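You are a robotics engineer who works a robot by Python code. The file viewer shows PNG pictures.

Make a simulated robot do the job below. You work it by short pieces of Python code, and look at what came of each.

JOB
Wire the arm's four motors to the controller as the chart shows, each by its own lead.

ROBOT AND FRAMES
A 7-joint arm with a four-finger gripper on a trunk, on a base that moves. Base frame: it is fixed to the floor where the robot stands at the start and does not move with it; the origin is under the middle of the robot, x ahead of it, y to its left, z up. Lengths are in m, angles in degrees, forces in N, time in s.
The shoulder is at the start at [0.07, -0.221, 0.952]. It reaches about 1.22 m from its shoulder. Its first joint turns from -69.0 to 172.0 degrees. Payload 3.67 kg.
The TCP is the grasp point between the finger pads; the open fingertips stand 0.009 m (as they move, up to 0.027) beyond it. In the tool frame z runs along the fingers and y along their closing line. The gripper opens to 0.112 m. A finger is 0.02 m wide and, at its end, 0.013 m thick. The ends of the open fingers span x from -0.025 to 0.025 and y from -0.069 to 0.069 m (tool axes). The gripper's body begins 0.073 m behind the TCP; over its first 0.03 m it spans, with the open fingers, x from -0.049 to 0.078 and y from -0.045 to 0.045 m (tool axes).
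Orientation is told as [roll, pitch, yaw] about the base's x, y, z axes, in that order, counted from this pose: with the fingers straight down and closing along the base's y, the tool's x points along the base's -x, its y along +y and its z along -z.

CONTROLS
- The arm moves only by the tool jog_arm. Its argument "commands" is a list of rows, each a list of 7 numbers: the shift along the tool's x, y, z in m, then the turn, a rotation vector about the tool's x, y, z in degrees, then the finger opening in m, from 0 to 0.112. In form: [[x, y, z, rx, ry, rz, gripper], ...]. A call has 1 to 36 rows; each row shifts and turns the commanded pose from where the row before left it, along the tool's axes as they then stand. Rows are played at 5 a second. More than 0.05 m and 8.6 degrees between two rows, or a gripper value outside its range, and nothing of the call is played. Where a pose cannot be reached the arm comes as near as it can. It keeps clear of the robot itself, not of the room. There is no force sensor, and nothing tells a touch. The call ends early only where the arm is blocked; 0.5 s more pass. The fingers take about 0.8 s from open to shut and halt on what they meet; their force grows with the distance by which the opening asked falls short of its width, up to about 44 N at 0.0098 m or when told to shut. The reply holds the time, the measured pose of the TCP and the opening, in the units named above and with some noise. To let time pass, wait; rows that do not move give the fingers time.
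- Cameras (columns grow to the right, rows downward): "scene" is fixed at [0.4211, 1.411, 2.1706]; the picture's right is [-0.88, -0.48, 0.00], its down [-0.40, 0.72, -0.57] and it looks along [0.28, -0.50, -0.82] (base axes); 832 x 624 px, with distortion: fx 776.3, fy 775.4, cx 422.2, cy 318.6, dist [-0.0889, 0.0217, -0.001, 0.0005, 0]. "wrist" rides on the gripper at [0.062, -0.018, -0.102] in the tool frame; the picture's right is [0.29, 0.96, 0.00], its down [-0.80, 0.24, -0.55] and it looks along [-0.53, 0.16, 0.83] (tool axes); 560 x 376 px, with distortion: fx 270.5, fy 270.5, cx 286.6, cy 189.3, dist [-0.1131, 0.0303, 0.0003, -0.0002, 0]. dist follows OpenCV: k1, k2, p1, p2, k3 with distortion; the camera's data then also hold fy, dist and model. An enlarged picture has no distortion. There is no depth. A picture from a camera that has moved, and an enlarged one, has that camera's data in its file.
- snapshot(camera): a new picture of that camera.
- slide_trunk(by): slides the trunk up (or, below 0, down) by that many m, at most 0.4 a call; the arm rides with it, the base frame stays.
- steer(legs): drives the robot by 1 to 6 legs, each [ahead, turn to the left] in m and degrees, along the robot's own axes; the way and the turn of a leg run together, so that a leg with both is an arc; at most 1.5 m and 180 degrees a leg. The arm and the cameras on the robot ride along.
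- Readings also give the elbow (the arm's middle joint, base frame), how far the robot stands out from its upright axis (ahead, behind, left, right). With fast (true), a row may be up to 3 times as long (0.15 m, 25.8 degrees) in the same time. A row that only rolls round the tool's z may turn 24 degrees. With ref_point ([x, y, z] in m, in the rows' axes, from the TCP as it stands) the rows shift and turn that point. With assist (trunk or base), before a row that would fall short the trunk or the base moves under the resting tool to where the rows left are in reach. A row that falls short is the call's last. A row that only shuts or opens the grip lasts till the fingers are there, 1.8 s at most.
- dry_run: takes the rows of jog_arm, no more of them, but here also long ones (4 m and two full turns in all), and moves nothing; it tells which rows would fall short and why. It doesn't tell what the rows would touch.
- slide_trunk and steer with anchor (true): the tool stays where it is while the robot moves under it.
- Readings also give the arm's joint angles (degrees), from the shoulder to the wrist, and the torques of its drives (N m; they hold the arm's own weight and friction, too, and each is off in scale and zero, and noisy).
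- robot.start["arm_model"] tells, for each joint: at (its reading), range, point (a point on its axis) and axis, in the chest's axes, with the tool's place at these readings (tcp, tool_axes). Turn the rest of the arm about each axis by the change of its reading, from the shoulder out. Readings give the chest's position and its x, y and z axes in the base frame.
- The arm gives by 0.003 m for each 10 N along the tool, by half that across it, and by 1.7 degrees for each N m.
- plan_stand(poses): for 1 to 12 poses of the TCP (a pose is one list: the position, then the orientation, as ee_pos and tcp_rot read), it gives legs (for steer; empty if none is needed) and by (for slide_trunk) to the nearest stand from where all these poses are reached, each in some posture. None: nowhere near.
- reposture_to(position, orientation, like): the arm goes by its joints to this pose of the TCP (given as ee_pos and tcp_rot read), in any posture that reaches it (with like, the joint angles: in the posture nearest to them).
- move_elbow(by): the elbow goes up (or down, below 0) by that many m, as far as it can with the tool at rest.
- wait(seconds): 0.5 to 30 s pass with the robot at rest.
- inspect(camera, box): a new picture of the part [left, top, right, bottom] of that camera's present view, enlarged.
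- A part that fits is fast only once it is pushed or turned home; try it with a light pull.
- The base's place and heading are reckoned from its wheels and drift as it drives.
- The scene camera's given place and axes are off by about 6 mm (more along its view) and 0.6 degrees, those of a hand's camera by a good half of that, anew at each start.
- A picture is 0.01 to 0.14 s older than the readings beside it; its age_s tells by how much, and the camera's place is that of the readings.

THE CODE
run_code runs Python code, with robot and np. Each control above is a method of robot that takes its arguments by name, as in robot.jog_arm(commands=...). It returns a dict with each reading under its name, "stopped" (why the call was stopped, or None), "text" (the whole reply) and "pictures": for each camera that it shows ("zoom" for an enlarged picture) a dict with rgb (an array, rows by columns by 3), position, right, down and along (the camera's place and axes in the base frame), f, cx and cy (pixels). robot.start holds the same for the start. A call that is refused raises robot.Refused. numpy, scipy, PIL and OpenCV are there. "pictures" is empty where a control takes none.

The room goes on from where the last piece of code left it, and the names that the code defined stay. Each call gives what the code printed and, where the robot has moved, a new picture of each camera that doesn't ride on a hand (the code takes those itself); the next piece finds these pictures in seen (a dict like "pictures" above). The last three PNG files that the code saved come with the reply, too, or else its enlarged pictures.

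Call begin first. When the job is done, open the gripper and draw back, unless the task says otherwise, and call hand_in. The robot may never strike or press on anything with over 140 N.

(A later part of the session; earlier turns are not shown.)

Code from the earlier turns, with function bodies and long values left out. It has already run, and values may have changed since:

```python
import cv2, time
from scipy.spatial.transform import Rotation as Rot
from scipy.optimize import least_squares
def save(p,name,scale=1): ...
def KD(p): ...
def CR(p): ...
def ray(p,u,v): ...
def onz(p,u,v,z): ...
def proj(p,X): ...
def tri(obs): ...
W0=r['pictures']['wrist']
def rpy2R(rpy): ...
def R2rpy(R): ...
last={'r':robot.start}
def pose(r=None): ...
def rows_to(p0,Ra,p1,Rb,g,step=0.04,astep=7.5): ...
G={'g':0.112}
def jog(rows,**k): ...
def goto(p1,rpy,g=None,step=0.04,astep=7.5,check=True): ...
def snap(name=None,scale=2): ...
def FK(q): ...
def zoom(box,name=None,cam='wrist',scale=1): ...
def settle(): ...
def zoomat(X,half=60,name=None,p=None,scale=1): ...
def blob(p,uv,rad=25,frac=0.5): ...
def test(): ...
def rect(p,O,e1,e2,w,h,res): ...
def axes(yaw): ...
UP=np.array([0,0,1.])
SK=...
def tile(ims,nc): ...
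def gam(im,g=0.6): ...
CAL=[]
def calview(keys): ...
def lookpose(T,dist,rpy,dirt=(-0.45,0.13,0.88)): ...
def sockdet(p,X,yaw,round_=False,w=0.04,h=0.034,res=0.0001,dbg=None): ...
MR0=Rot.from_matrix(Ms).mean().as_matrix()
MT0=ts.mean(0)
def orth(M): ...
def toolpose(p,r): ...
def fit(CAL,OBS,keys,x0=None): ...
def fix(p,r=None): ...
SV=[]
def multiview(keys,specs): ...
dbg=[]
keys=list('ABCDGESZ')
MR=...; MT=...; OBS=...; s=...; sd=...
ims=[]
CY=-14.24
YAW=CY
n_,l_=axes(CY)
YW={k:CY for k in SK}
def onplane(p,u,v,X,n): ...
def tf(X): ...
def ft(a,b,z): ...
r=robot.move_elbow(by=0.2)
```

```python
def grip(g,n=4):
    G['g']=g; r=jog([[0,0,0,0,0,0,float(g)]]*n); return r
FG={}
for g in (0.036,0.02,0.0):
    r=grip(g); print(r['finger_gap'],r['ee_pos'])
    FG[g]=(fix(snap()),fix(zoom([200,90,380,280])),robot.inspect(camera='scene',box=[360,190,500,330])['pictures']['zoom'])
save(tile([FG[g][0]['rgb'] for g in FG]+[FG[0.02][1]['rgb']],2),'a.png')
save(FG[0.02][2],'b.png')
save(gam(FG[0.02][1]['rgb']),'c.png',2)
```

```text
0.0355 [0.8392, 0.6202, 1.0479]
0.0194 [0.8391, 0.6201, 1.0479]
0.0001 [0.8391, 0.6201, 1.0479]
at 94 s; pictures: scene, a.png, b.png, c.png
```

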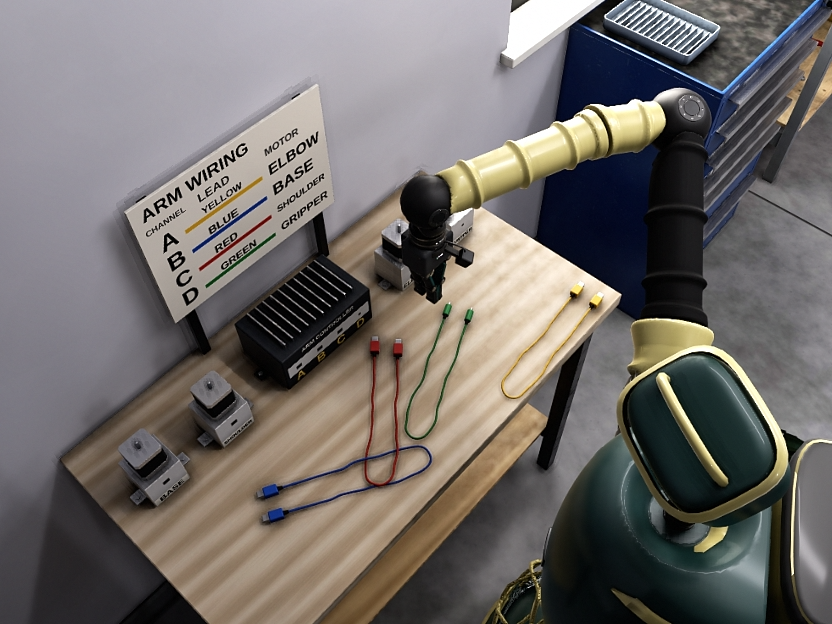

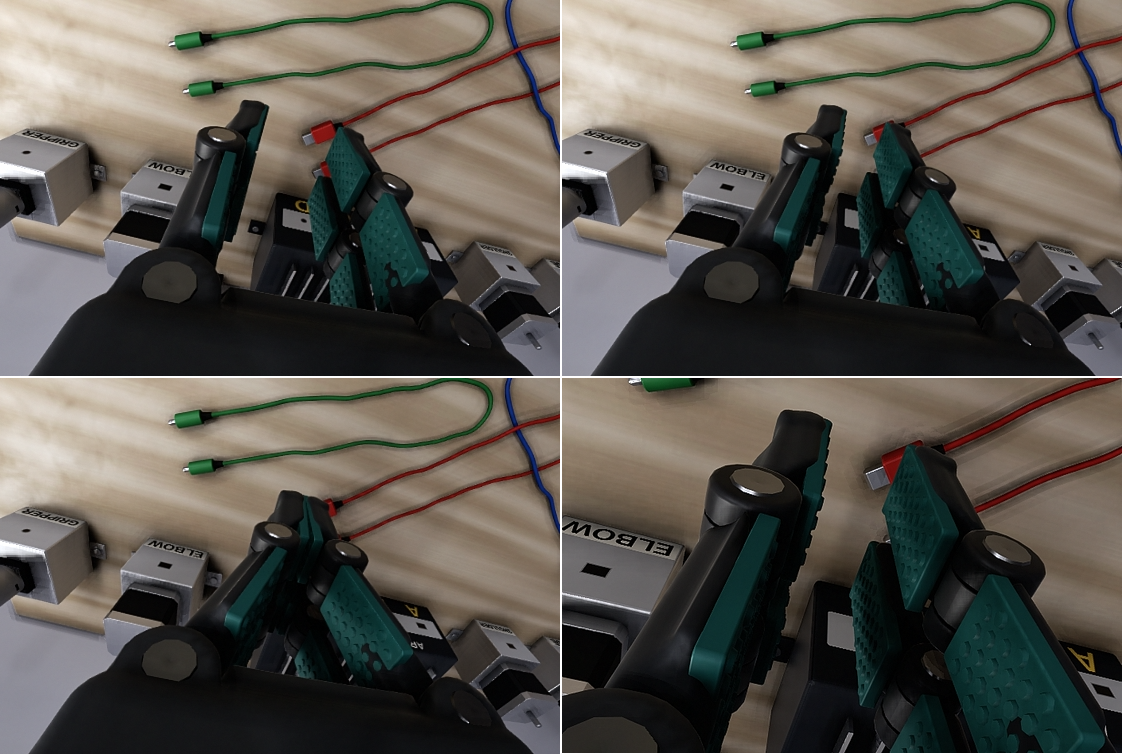

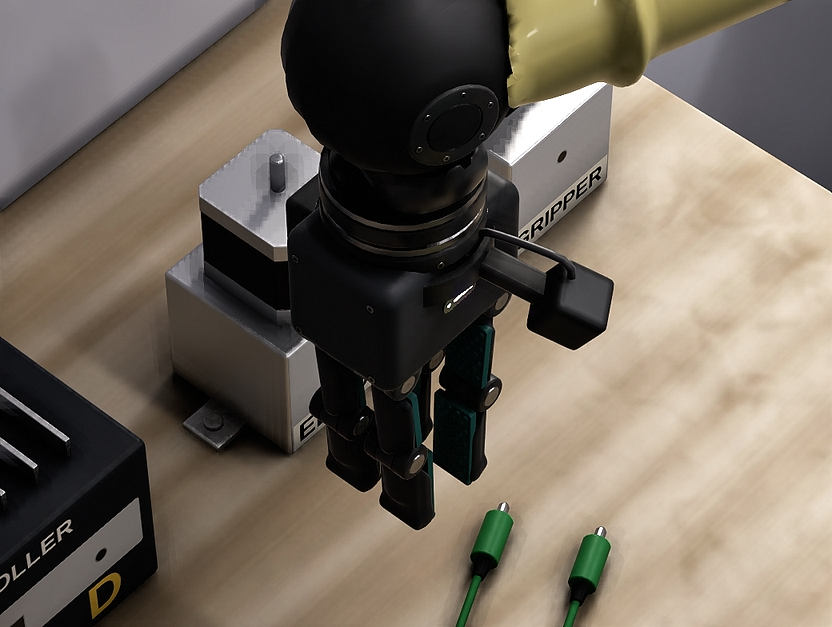

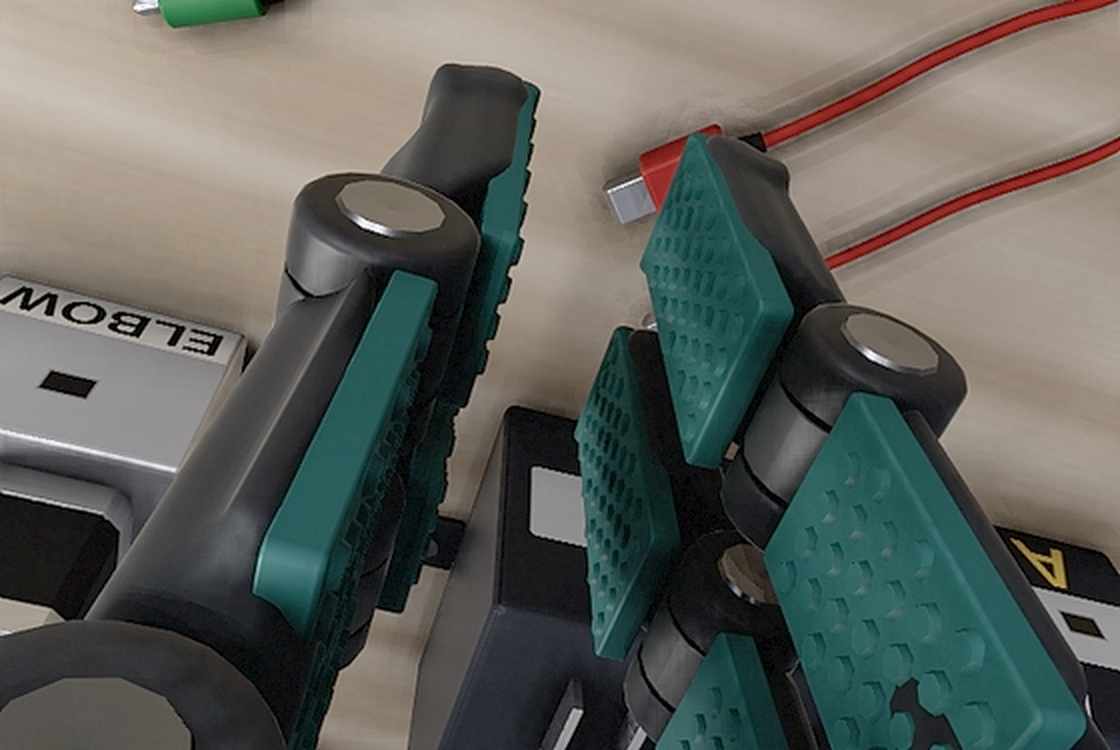

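```python
def totool(p):
    q=dict(p);q.update(position=MT.copy(),right=MR[:,0],down=MR[:,1],along=MR[:,2]);return q
q=totool(FG[0.02][1]);EX=np.array([1.,0,0]);EY=np.array([0,1.,0])
for uv,x in [((695,135),0.025),((641,266),0.005),((617,327),-0.005),((576,435),-0.025),((540,90),0.025),((762,312),0.025),((688,462),0.005),((597,655),-0.025),((518,240),0.025)]:
    print(uv,onplane(q,uv[0]/2-0.25,uv[1]/2-0.25,x*EX,EX))
q=totool(W0)
for uv,x in [((835,326),0.025),((797,390),0.005),((778,421),-0.005),((744,474),-0.025),((355,187),0.025),((349,273),0.005),((344,312),-0.005),((341,380),-0.025)]:
    print(uv,onplane(q,uv[0]/2-0.25,uv[1]/2-0.25,x*EX,EX))
save(gam(FG[0.0][1]['rgb']),'a.png',2)
save(gam(FG[0.036][1]['rgb']),'b.png',2)
```

```text
(695, 135) [0.025  0.0094 0.021 ]
(641, 266) [0.005  0.0096 0.0236]
(617, 327) [-0.005   0.0096  0.0236]
(576, 435) [-0.025   0.0098  0.0242]
(540, 90) [ 0.025  -0.0104  0.0208]
(762, 312) [ 0.025   0.0102 -0.0229]
(688, 462) [ 0.005   0.0113 -0.0192]
(597, 655) [-0.025   0.0114 -0.0189]
(518, 240) [ 0.025  -0.0121 -0.0216]
(835, 326) [0.025  0.0531 0.0043]
(797, 390) [0.005  0.0552 0.0069]
(778, 421) [-0.005   0.055   0.0064]
(744, 474) [-0.025   0.0552  0.0068]
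(355, 187) [ 0.025  -0.0554  0.0056]
(349, 273) [ 0.005  -0.0556  0.0071]
(344, 312) [-0.005  -0.056   0.0069]
(341, 380) [-0.025  -0.0558  0.0073]
at 94 s; pictures: a.png, b.png
```

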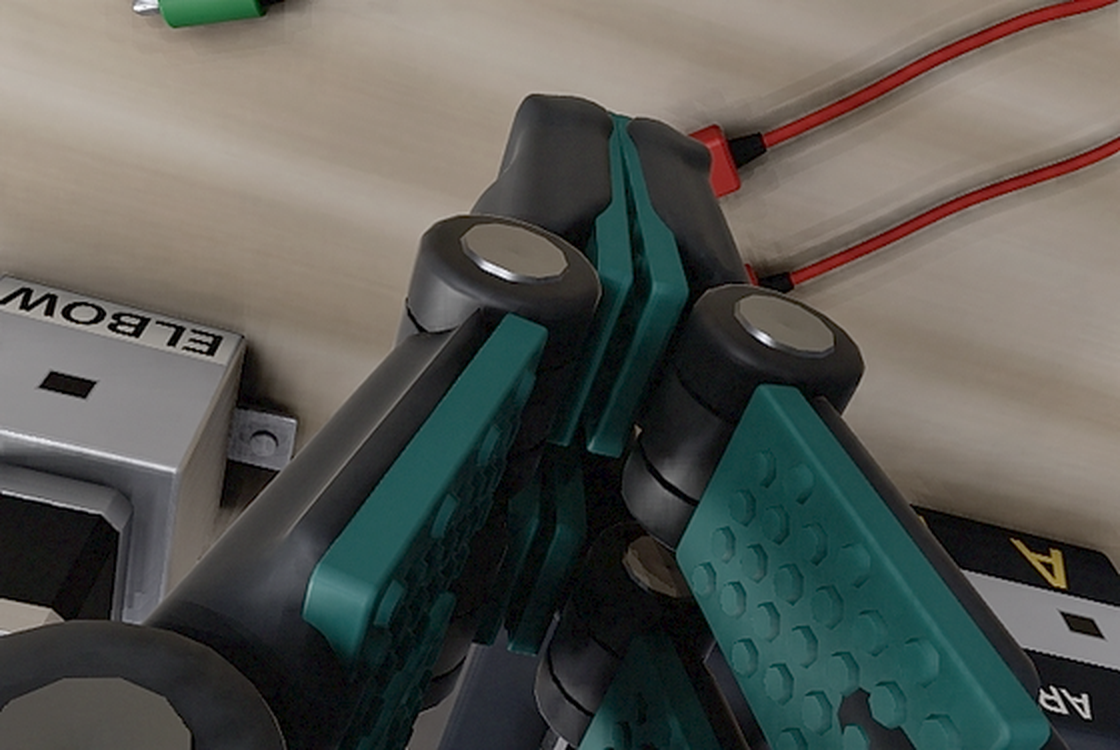

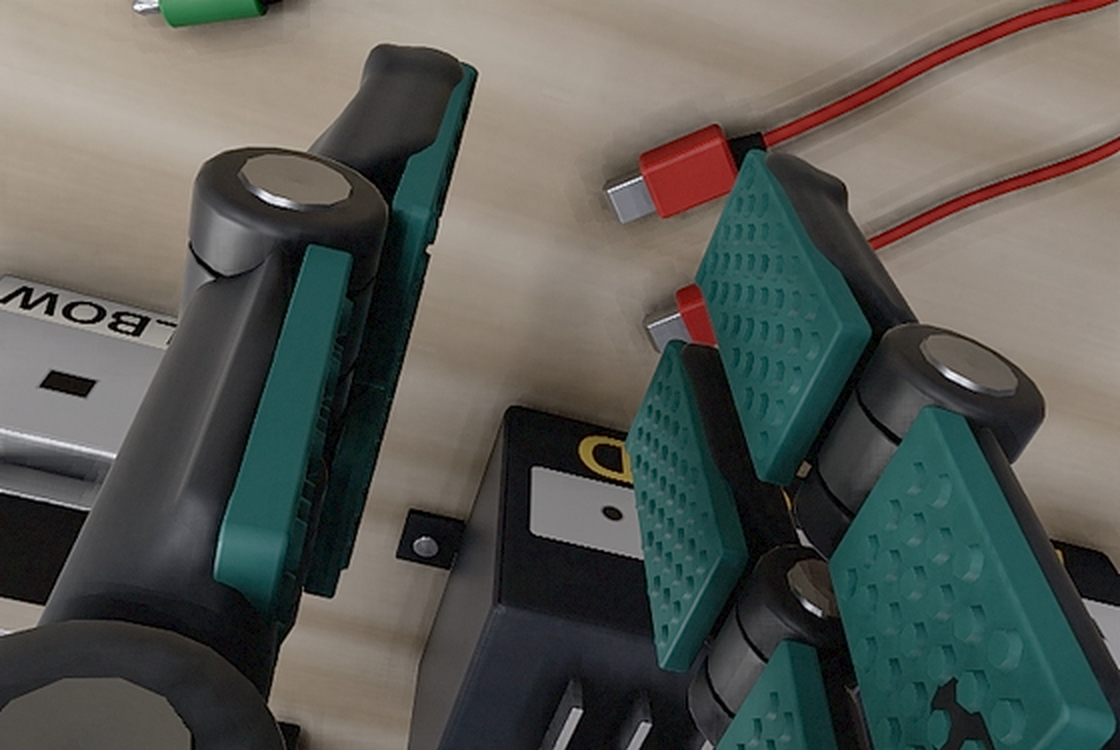

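```python
RP=[np.array([0.8852,0.660,0.861]),np.array([0.929,0.676,0.861])]
G['g']=0.112
PV=[]
for dist,rpy,dirt in [(0.27,[0,0,-65],(-0.1,0.1,1)),(0.25,[0,0,-65],(-0.55,0.15,0.83)),(0.24,[0,-15,-15],(-0.45,0.13,0.88))]:
    t=lookpose((RP[0]+RP[1])/2,dist,rpy,dirt);t[2]=max(t[2],0.99);print(t)
    goto(t,rpy);settle();p=fix(snap())
    PV.append([p]+[fix(zoomat(X,47,p=p)) for X in RP])
save(tile([gam(v[j]['rgb'],0.8) for v in PV for j in (1,2)],2),'a.png')
print(last['r']['text'])
```

```text
[0.9124 0.6336 1.0258]
[0.8565 0.7286 0.99  ]
[0.8311 0.6735 0.99  ]
time_s: 101.6
ee_pos: [0.8308, 0.6728, 0.9906]
tcp_rot: [-0.1, -15.1, -14.7]
finger_gap: 0.1123
joint angles: [155.6, 68.8, 37.5, 138.7, -84.0, -81.8, 86.5]
joint torques: [20.79, -24.82, 15.12, -6.54, -0.37, 0.09, -0.05]
elbow: [0.5762, 0.2533, 1.2544]
trunk travel left (down, up): [-0.52, 0.32]
robot x, y, heading: [0.2629, 0.9041, 11.1]
stands out: [0.568, 0.28, 0.3, 0.79]
chest position: [0.262, 0.9019, 1.0728]
chest axes: [[0.9814, 0.1921, -0.0002], [-0.1921, 0.9814, 0.0006], [0.0003, -0.0006, 1.0]]
at 102 s; pictures: scene, a.png
```

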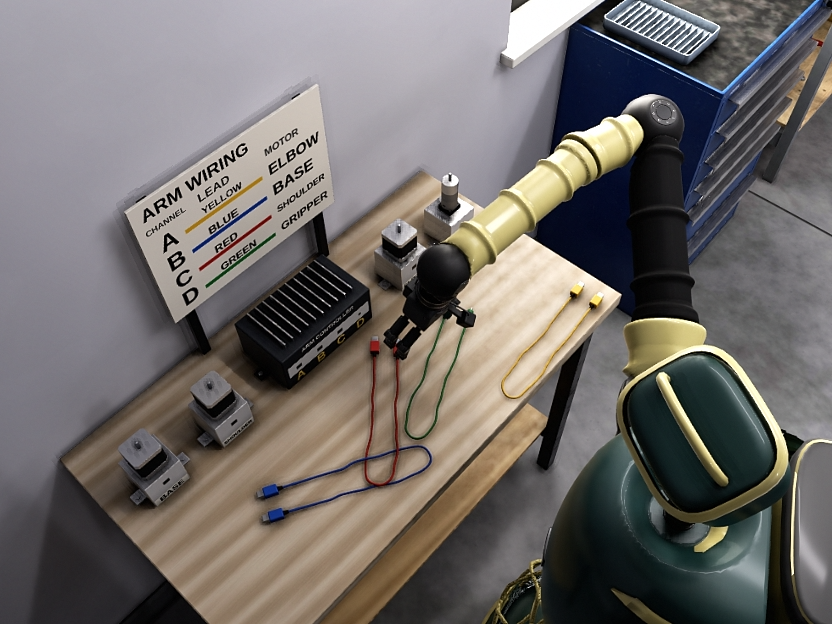

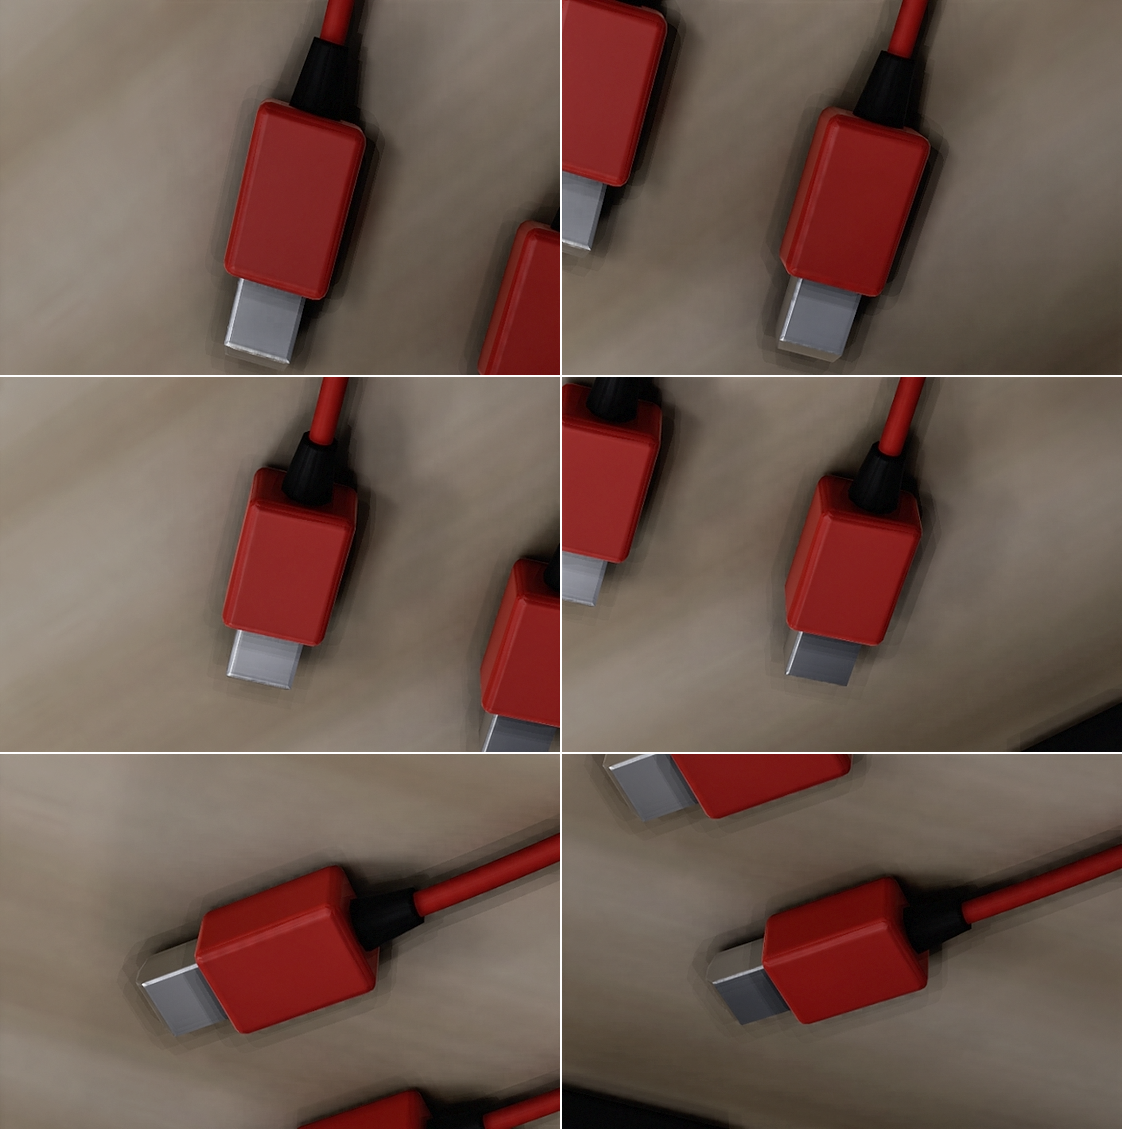

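```python
def cmask(rgb,col):
    hsv=cv2.cvtColor(np.ascontiguousarray(rgb),cv2.COLOR_RGB2HSV).astype(int);h,s_,v=hsv[...,0],hsv[...,1],hsv[...,2]
    if col=='red': m=((h<7)|(h>170))&(s_>130)&(v>28)
    if col=='blue': m=(h>100)&(h<130)&(s_>140)&(v>25)
    if col=='green': m=(h>50)&(h<78)&(s_>120)&(v>18)
    if col=='yellow': m=(h>16)&(h<32)&(s_>165)&(v>45)
    return m.astype(np.uint8)
def bodymask(p,col,X,k=None):
    m=cmask(p['rgb'],col); m=cv2.morphologyEx(m,cv2.MORPH_CLOSE,np.ones((3,3),np.uint8))
    n,lab,st,cen=cv2.connectedComponentsWithStats(m); uv=proj(p,X)[0]
    c=[i for i in range(1,n) if st[i,4]>600]
    i=min(c,key=lambda i:np.linalg.norm(cen[i]-uv)); return (lab==i).astype(np.uint8)
TH=np.radians(np.arange(0,360,5.));DIRS=np.stack([np.cos(TH),np.sin(TH)],1)
from scipy.spatial import ConvexHull
def support(m):
    c=max(cv2.findContours(m,cv2.RETR_EXTERNAL,cv2.CHAIN_APPROX_NONE)[0],key=len)[:,0].astype(float)
    return (c@DIRS.T).max(0)+0.3
SG=np.array([[i,j,k] for i in(-1,1) for j in(-1,1) for k in(-1,1)],float)
def pinproj(p,X):
    c=(X-p['position'])@CR(p); return c[:,:2]/c[:,2:]*p['f']+[p['cx'],p['cy']],c[:,2]
def boxsup(p,c,Rm,dims,r):
    X=c+(SG*(np.array(dims)/2-r))@Rm.T; uv,zz=pinproj(p,X)
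    return (uv@DIRS.T+(r*p['f']/zz)[:,None]).max(0)
def Rz(y,pi=0,ro=0): return Rot.from_euler('xyz',[ro,pi,y],degrees=True).as_matrix()
for j in (0,1):
    sup=[support(bodymask(v[j+1],'red',RP[j])) for v in PV]
    def res(x):
        out=[boxsup(v[j+1],x[:3]/1000+x[10+3*i:13+3*i]/1000,Rz(*x[3:6]),x[6:9]/1000,x[9]/1000)-h for i,(v,h) in enumerate(zip(PV,sup))]
        return np.concatenate(out+[x[10:]/0.4*3])
    o=least_squares(res,np.r_[RP[j]*1000,-65,0,0,30,18,14,2,np.zeros(9)],loss='soft_l1')
    print(o.x.round(2),o.fun.std())
    if j==0: o0=o
    else: o1=o
```

```text
[887.36 660.98 859.11 -63.58   0.64   0.45  25.88  17.87  13.66   1.92   0.03  -0.19   0.07  -1.12   0.06  -0.54   0.18   0.06   0.07] 0.8654078111194793
[932.07 677.09 859.2  -62.18   0.32   0.8   25.92  18.08  13.05   1.92   0.    -0.25   0.17  -1.09   0.07  -0.23   0.54   0.06   0.01] 1.0699882757433397
at 102 s; pictures: none, as the robot has not moved
```

```python
EDG=[(a,b) for a in range(8) for b in range(a+1,8) if np.abs(SG[a]-SG[b]).sum()==2]
def drawbox(im,p,c,Rm,dims,col,sc=1):
    uv,_=pinproj(p,c+(SG*np.array(dims)/2)@Rm.T); uv=(uv+0.5)*sc-0.5
    for a,b in EDG: cv2.line(im,tuple((uv[a]*16).round().astype(int)),tuple((uv[b]*16).round().astype(int)),col,1,cv2.LINE_AA,4)
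def up(p,sc=2,g=0.7): return cv2.resize(gam(p['rgb'],g),None,fx=sc,fy=sc,interpolation=cv2.INTER_CUBIC)
BD=np.array([0.026,0.018,0.0136]);TL=0.012
ims=[]
for j,o in ((0,o0),(1,o1)):
  for i in (0,2):
    v=PV[i];x=o.x;c=x[:3]/1000+x[10+3*i:13+3*i]/1000;Rm=Rz(x[3]);im=up(v[j+1])
    drawbox(im,v[j+1],c,Rm,BD,(0,255,0),2);drawbox(im,v[j+1],c+Rm[:,0]*(0.013+TL/2),Rm,[TL,0.012,0.008],(0,255,255),2)
    ims.append(im[150:750,200:850])
save(tile(ims,2),'a.png')
```

```text
at 102 s; pictures: a.png
```

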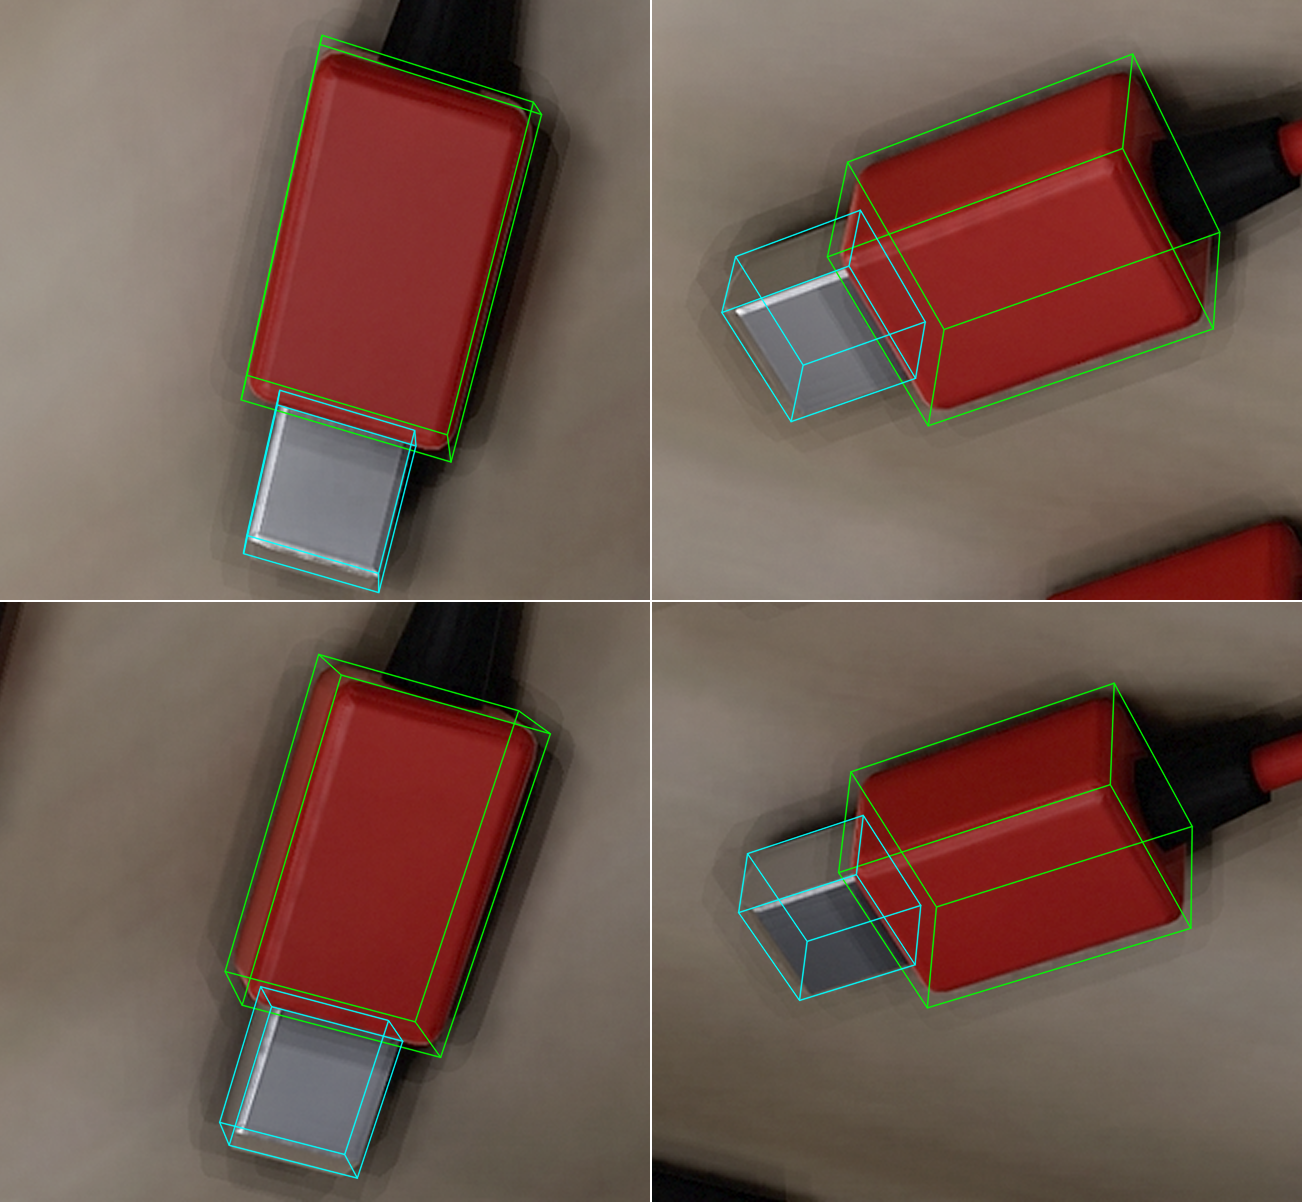

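```python
BD=np.array([0.026,0.018,0.0138]);BR=0.002;PZ=0.859
def plugfit(p,col,X0,yaw0,zsig=0.0007,show=None):
    h=support(bodymask(p,col,X0))
    def res(x): return np.r_[boxsup(p,x[:3]/1000,Rz(x[3]),BD,BR)-h,(x[2]/1000-PZ)/zsig*3]
    o=least_squares(res,np.r_[X0*1000,yaw0],loss='soft_l1')
    c=o.x[:3]/1000
    if show:
        im=up(p);Rm=Rz(o.x[3]);drawbox(im,p,c,Rm,BD,(0,255,0),2);drawbox(im,p,c+Rm[:,0]*(0.013+TL/2),Rm,[TL,0.012,0.008],(0,255,255),2);save(im,show)
    return c,o.x[3],o.fun[:-1].std()
GX,GZ=-0.018,0.0205
def grasp_tcp(c,yaw,dz=0): return c-rpy2R([0,0,yaw])@np.array([GX,0,GZ])+UP*dz
def look(X,half=47):
    p=fix(snap()); return p,fix(zoomat(X,half,p=p))
def servo(t,R,p,g=None,step=0.02,n0=1):
    if g is not None: G['g']=g
    rows=rows_to(p['t'],p['R'],np.array(t),R,G['g'],step)+[[0,0,0,0,0,0,float(G['g'])]]*n0
    return jog(rows)
c,yw=o1.x[:3]/1000,o1.x[3]
goto(grasp_tcp(c,yw,0.12),[0,0,yw],g=0.034)
goto(grasp_tcp(c,yw,0.035),[0,0,yw],step=0.025);print(settle()['text'])
p,z=look(c);c,yw,e=plugfit(z,'red',c,yw,show='a.png');print(c,yw,e,z['R'].T@(c-z['t']));save(p,'b.png',2)
```

```text
time_s: 105.1
ee_pos: [0.9246, 0.6937, 0.9165]
tcp_rot: [0.0, 0.0, -61.9]
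finger_gap: 0.0339
joint angles: [141.1, 57.9, 35.7, 121.3, -72.3, -71.3, 121.1]
joint torques: [30.44, -19.85, 16.37, -5.21, 0.01, 0.07, -0.05]
elbow: [0.6599, 0.3125, 1.2836]
trunk travel left (down, up): [-0.52, 0.32]
robot x, y, heading: [0.2629, 0.9041, 11.1]
stands out: [0.673, 0.28, 0.3, 0.749]
chest position: [0.2618, 0.9023, 1.0717]
chest axes: [[0.9814, 0.1921, -0.0001], [-0.1921, 0.9814, 0.0005], [0.0002, -0.0004, 1.0]]
[0.932  0.6772 0.8573] -62.257809374910444 0.4312450899127987 [-0.0182 -0.0008  0.0599]
at 105 s; pictures: scene, a.png, b.png
```

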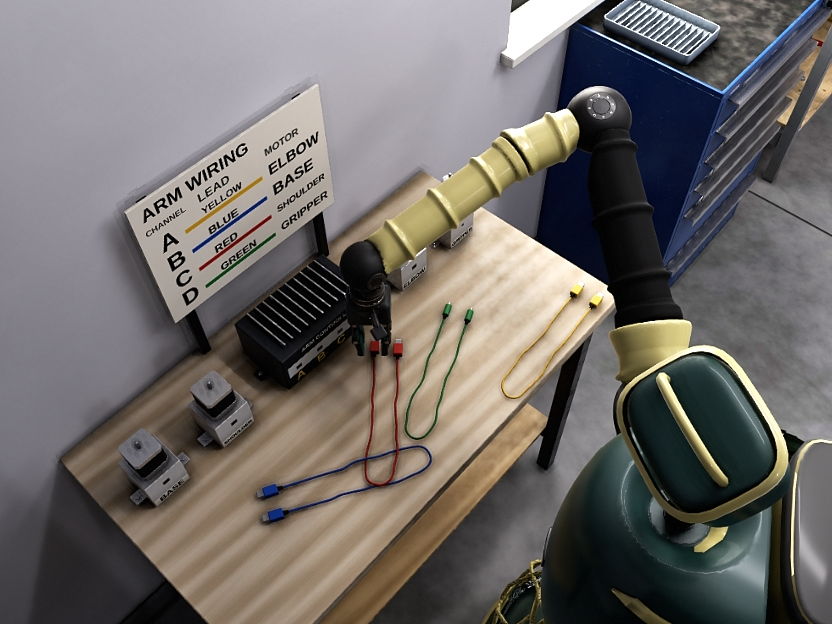

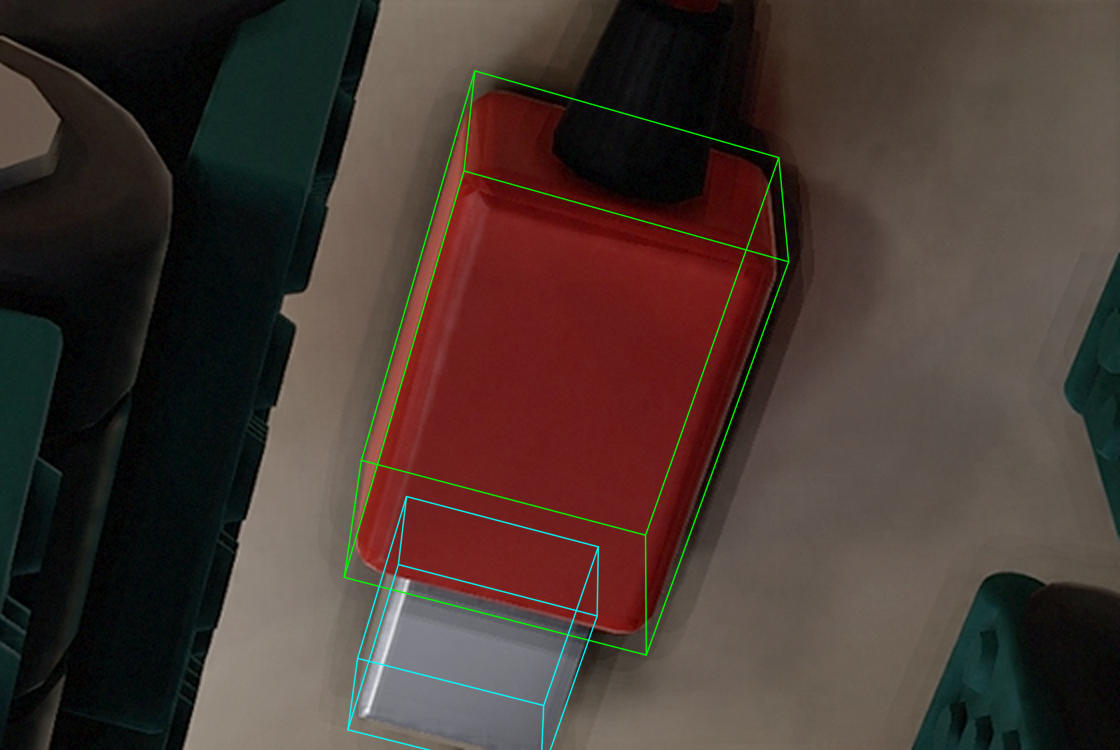

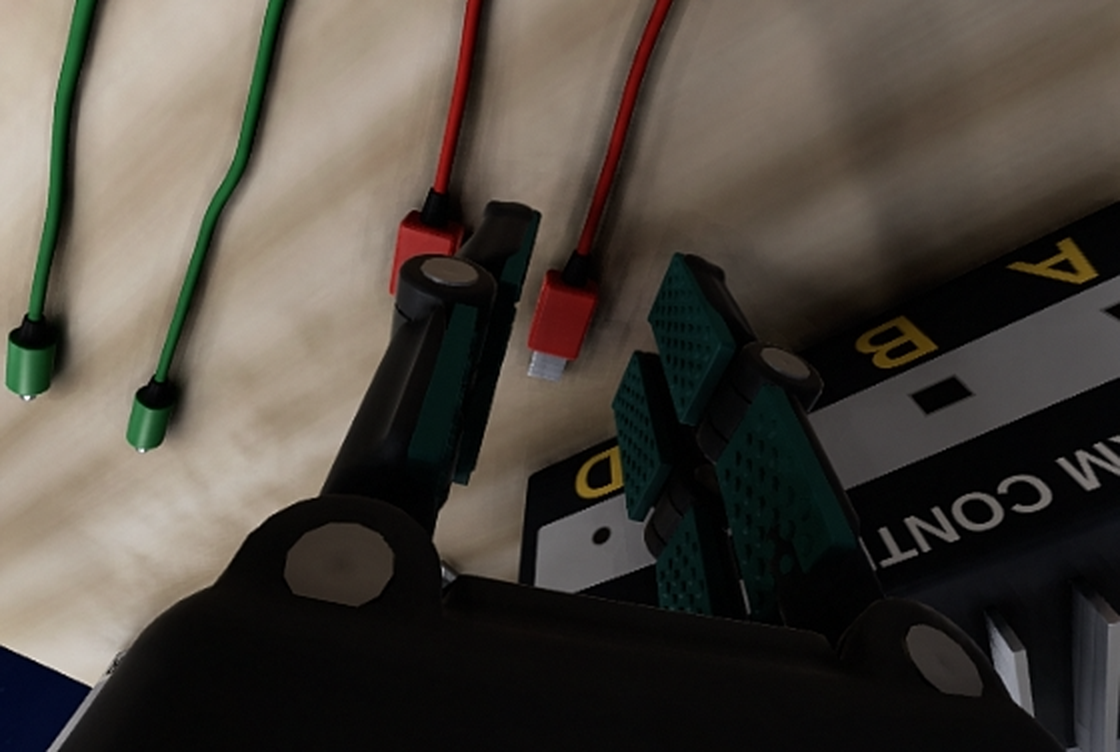

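```python
c[2]=PZ
servo(grasp_tcp(c,yw,0.008),rpy2R([0,0,yw]),z,step=0.015);settle()
p,z=look(c,60);c1,yw1,e=plugfit(z,'red',c,yw,zsig=0.01);print(c1,yw1,e,z['R'].T@(c1-z['t']),z['t'])
servo(grasp_tcp(c,yw,0.0),rpy2R([0,0,yw]),z,step=0.01);print(settle()['text'])
p,z=look(c,60);c1,yw1,e=plugfit(z,'red',c,yw,zsig=0.01,show='a.png');print(c1,yw1,e,z['R'].T@(c1-z['t']),z['t'])
save(p,'b.png',2)
```

```text
[0.9321 0.6769 0.8566] -62.34250278907789 0.41963947169100446 [-0.0188  0.0008  0.03  ] [0.9228 0.6931 0.8866]
time_s: 107.8
ee_pos: [0.9234, 0.691, 0.8784]
tcp_rot: [0.0, 0.0, -62.4]
finger_gap: 0.0339
joint angles: [138.2, 57.8, 34.4, 121.9, -75.2, -68.2, 122.7]
joint torques: [31.15, -18.97, 16.55, -4.26, 0.02, 0.14, -0.04]
elbow: [0.6663, 0.3224, 1.2708]
trunk travel left (down, up): [-0.52, 0.32]
robot x, y, heading: [0.2629, 0.9041, 11.1]
stands out: [0.673, 0.28, 0.3, 0.749]
chest position: [0.262, 0.9022, 1.0716]
chest axes: [[0.9814, 0.192, -0.0002], [-0.192, 0.9814, 0.0006], [0.0003, -0.0005, 1.0]]
[0.9321 0.6769 0.8569] -62.12689174858265 0.4942706319570398 [-0.0178  0.0008  0.0224] [0.9231 0.6923 0.8793]
at 108 s; pictures: scene, a.png, b.png
```

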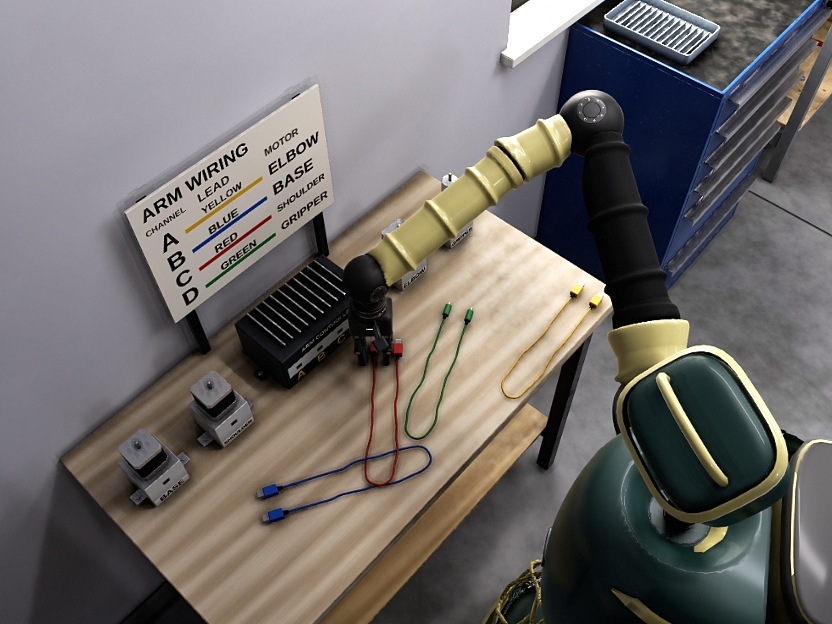

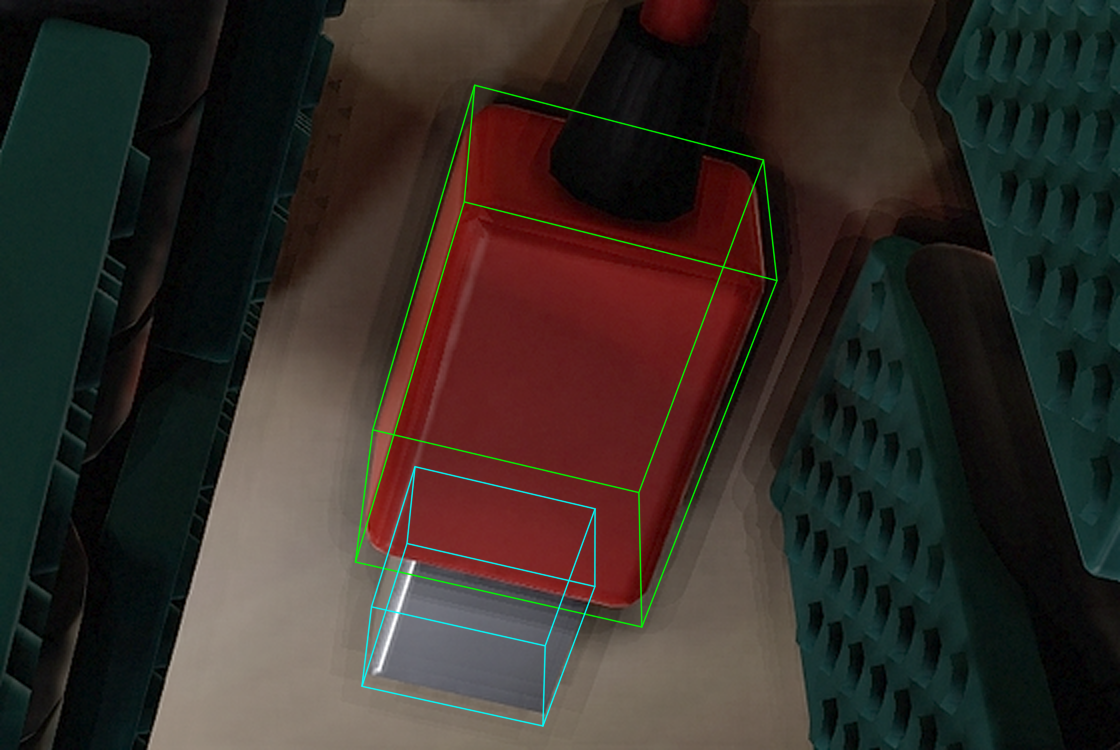

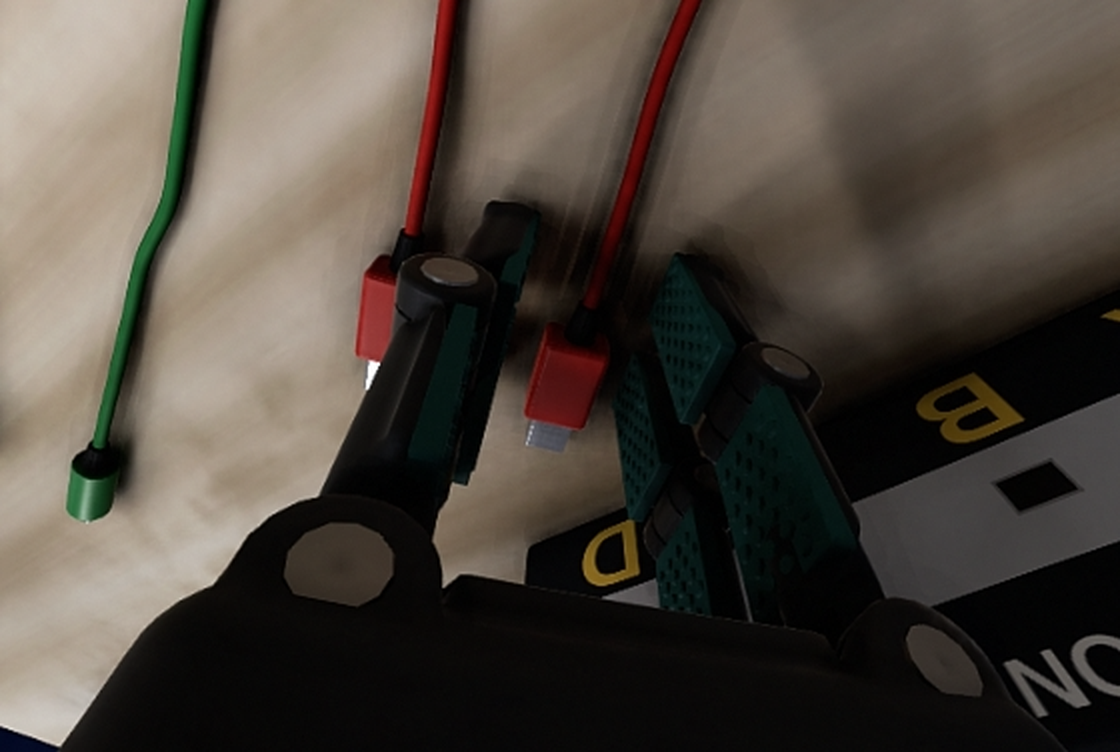

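```python
Zpre=z
r=jog([[0,0,0,0,0,0,g] for g in (0.028,0.023,0.019,0.015,0.011,0.011,0.011)]);G['g']=0.011;print(settle()['text'])
p,z=look(c,60);save(up(z),'a.png');save(p,'b.png',2);Zg=z
```

```text
time_s: 110.0
ee_pos: [0.9245, 0.6907, 0.8777]
tcp_rot: [-0.1, 0.2, -62.0]
finger_gap: 0.018
joint angles: [138.2, 57.9, 34.4, 121.8, -75.1, -68.2, 121.9]
joint torques: [30.96, -19.66, 16.92, -4.67, 0.16, 0.1, 0.02]
elbow: [0.6705, 0.32, 1.2728]
trunk travel left (down, up): [-0.52, 0.32]
robot x, y, heading: [0.2629, 0.9041, 11.1]
stands out: [0.674, 0.28, 0.3, 0.75]
chest position: [0.262, 0.9021, 1.0716]
chest axes: [[0.9814, 0.192, -0.0002], [-0.192, 0.9814, 0.0006], [0.0003, -0.0006, 1.0]]
at 110 s; pictures: scene, a.png, b.png
```

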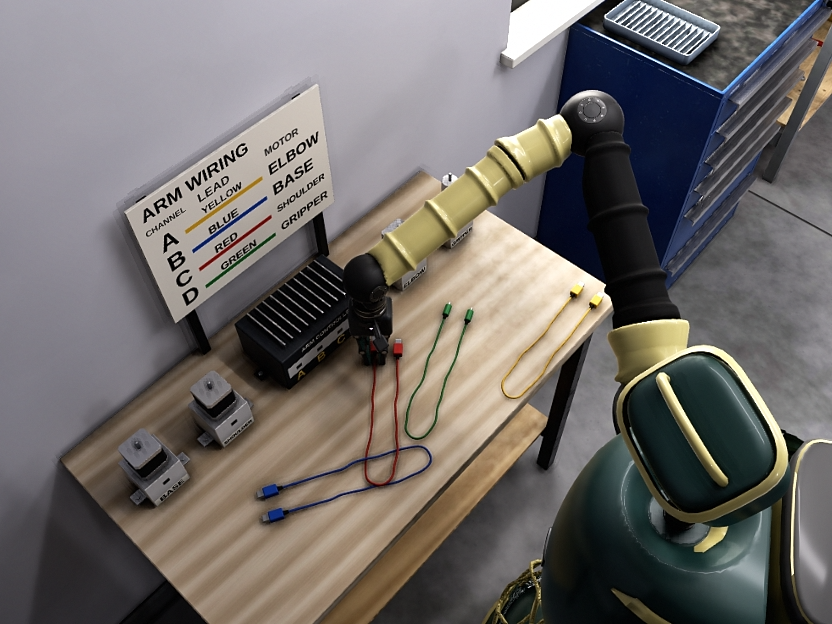

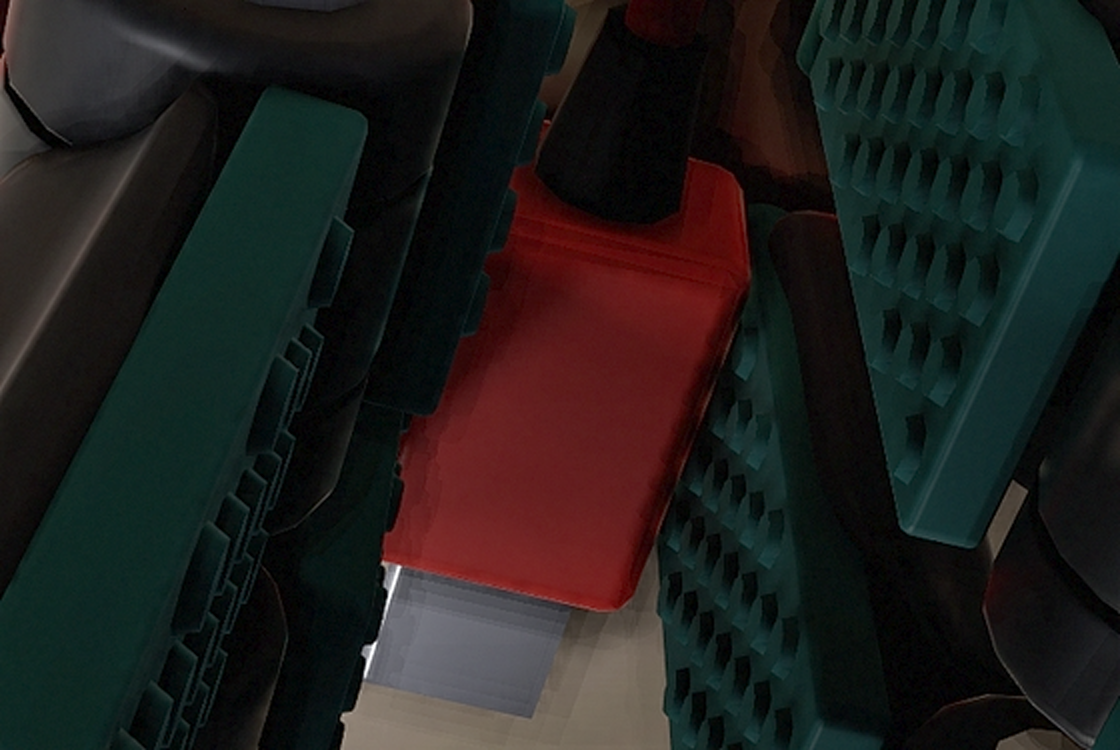

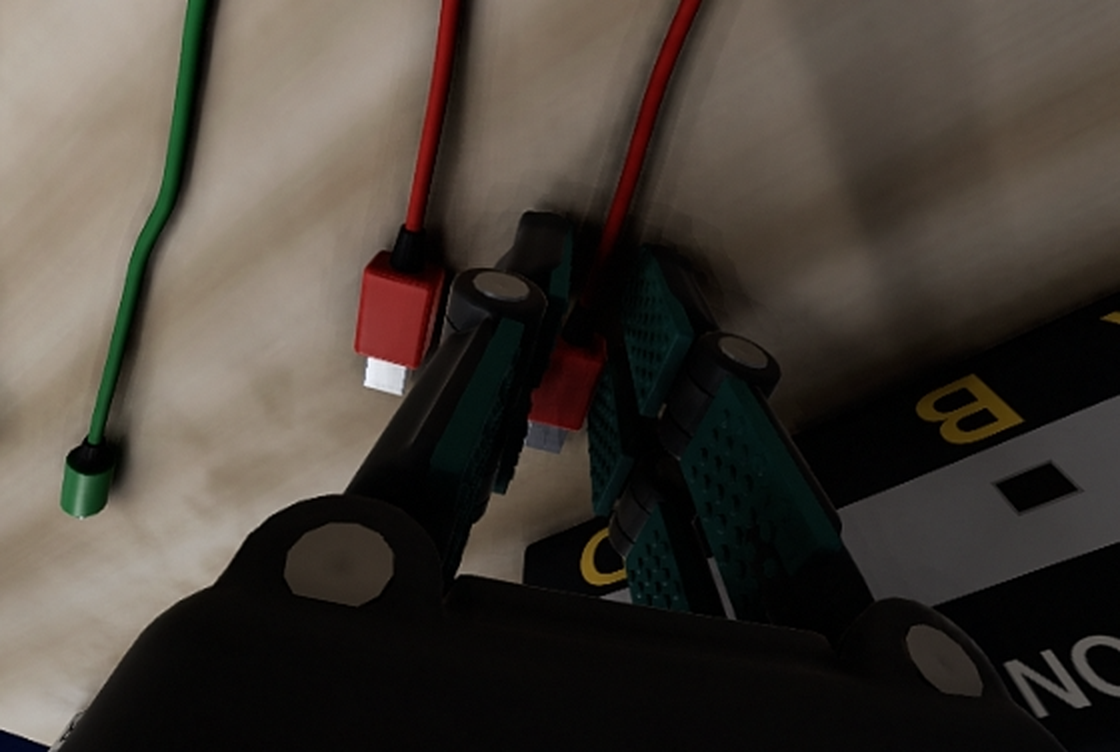

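```python
def heldzoom(): return fix(zoom([226,176,320,239]))
H0=heldzoom()
pz=np.mean([Zpre['t'][2],Zg['t'][2]])-PZ;print(pz)
TIP=np.array([-0.0425,-0.0004,pz])
RS=rpy2R([0,0,CY])
def ins_tcp(k,d): return SK[k]-n_*d-RS@TIP
p,R=pose()
goto(p+[0,0,0.02],R,step=0.01)
goto(p+[0,0,0.05]-0.015*n_,R,step=0.02)
goto(ins_tcp('C',0.045)+0.005*UP,RS,step=0.02,astep=6)
goto(ins_tcp('C',0.025),RS,step=0.01);print(settle()['text'])
H1=heldzoom();p=fix(snap('b.png'))
save(tile([gam(H0['rgb']),gam(H1['rgb'])],2),'a.png')
z=fix(zoomat(SK['C']-0.01*n_,70,p=p));save(up(z),'c.png')
```

```text
0.02004583563084872
time_s: 115.6
ee_pos: [0.9335, 0.7124, 0.9191]
tcp_rot: [-0.1, -0.1, -14.1]
finger_gap: 0.018
joint angles: [136.8, 57.2, 41.3, 120.1, -72.7, -73.0, 75.0]
joint torques: [33.13, -18.09, 17.27, -5.43, 0.09, 0.0, -0.05]
elbow: [0.6765, 0.3246, 1.2716]
trunk travel left (down, up): [-0.52, 0.32]
robot x, y, heading: [0.2629, 0.9041, 11.1]
stands out: [0.685, 0.28, 0.3, 0.743]
chest position: [0.2634, 0.9035, 1.0709]
chest axes: [[0.9814, 0.1921, -0.0002], [-0.1921, 0.9814, 0.0006], [0.0003, -0.0005, 1.0]]
at 116 s; pictures: scene, b.png, a.png, c.png
```

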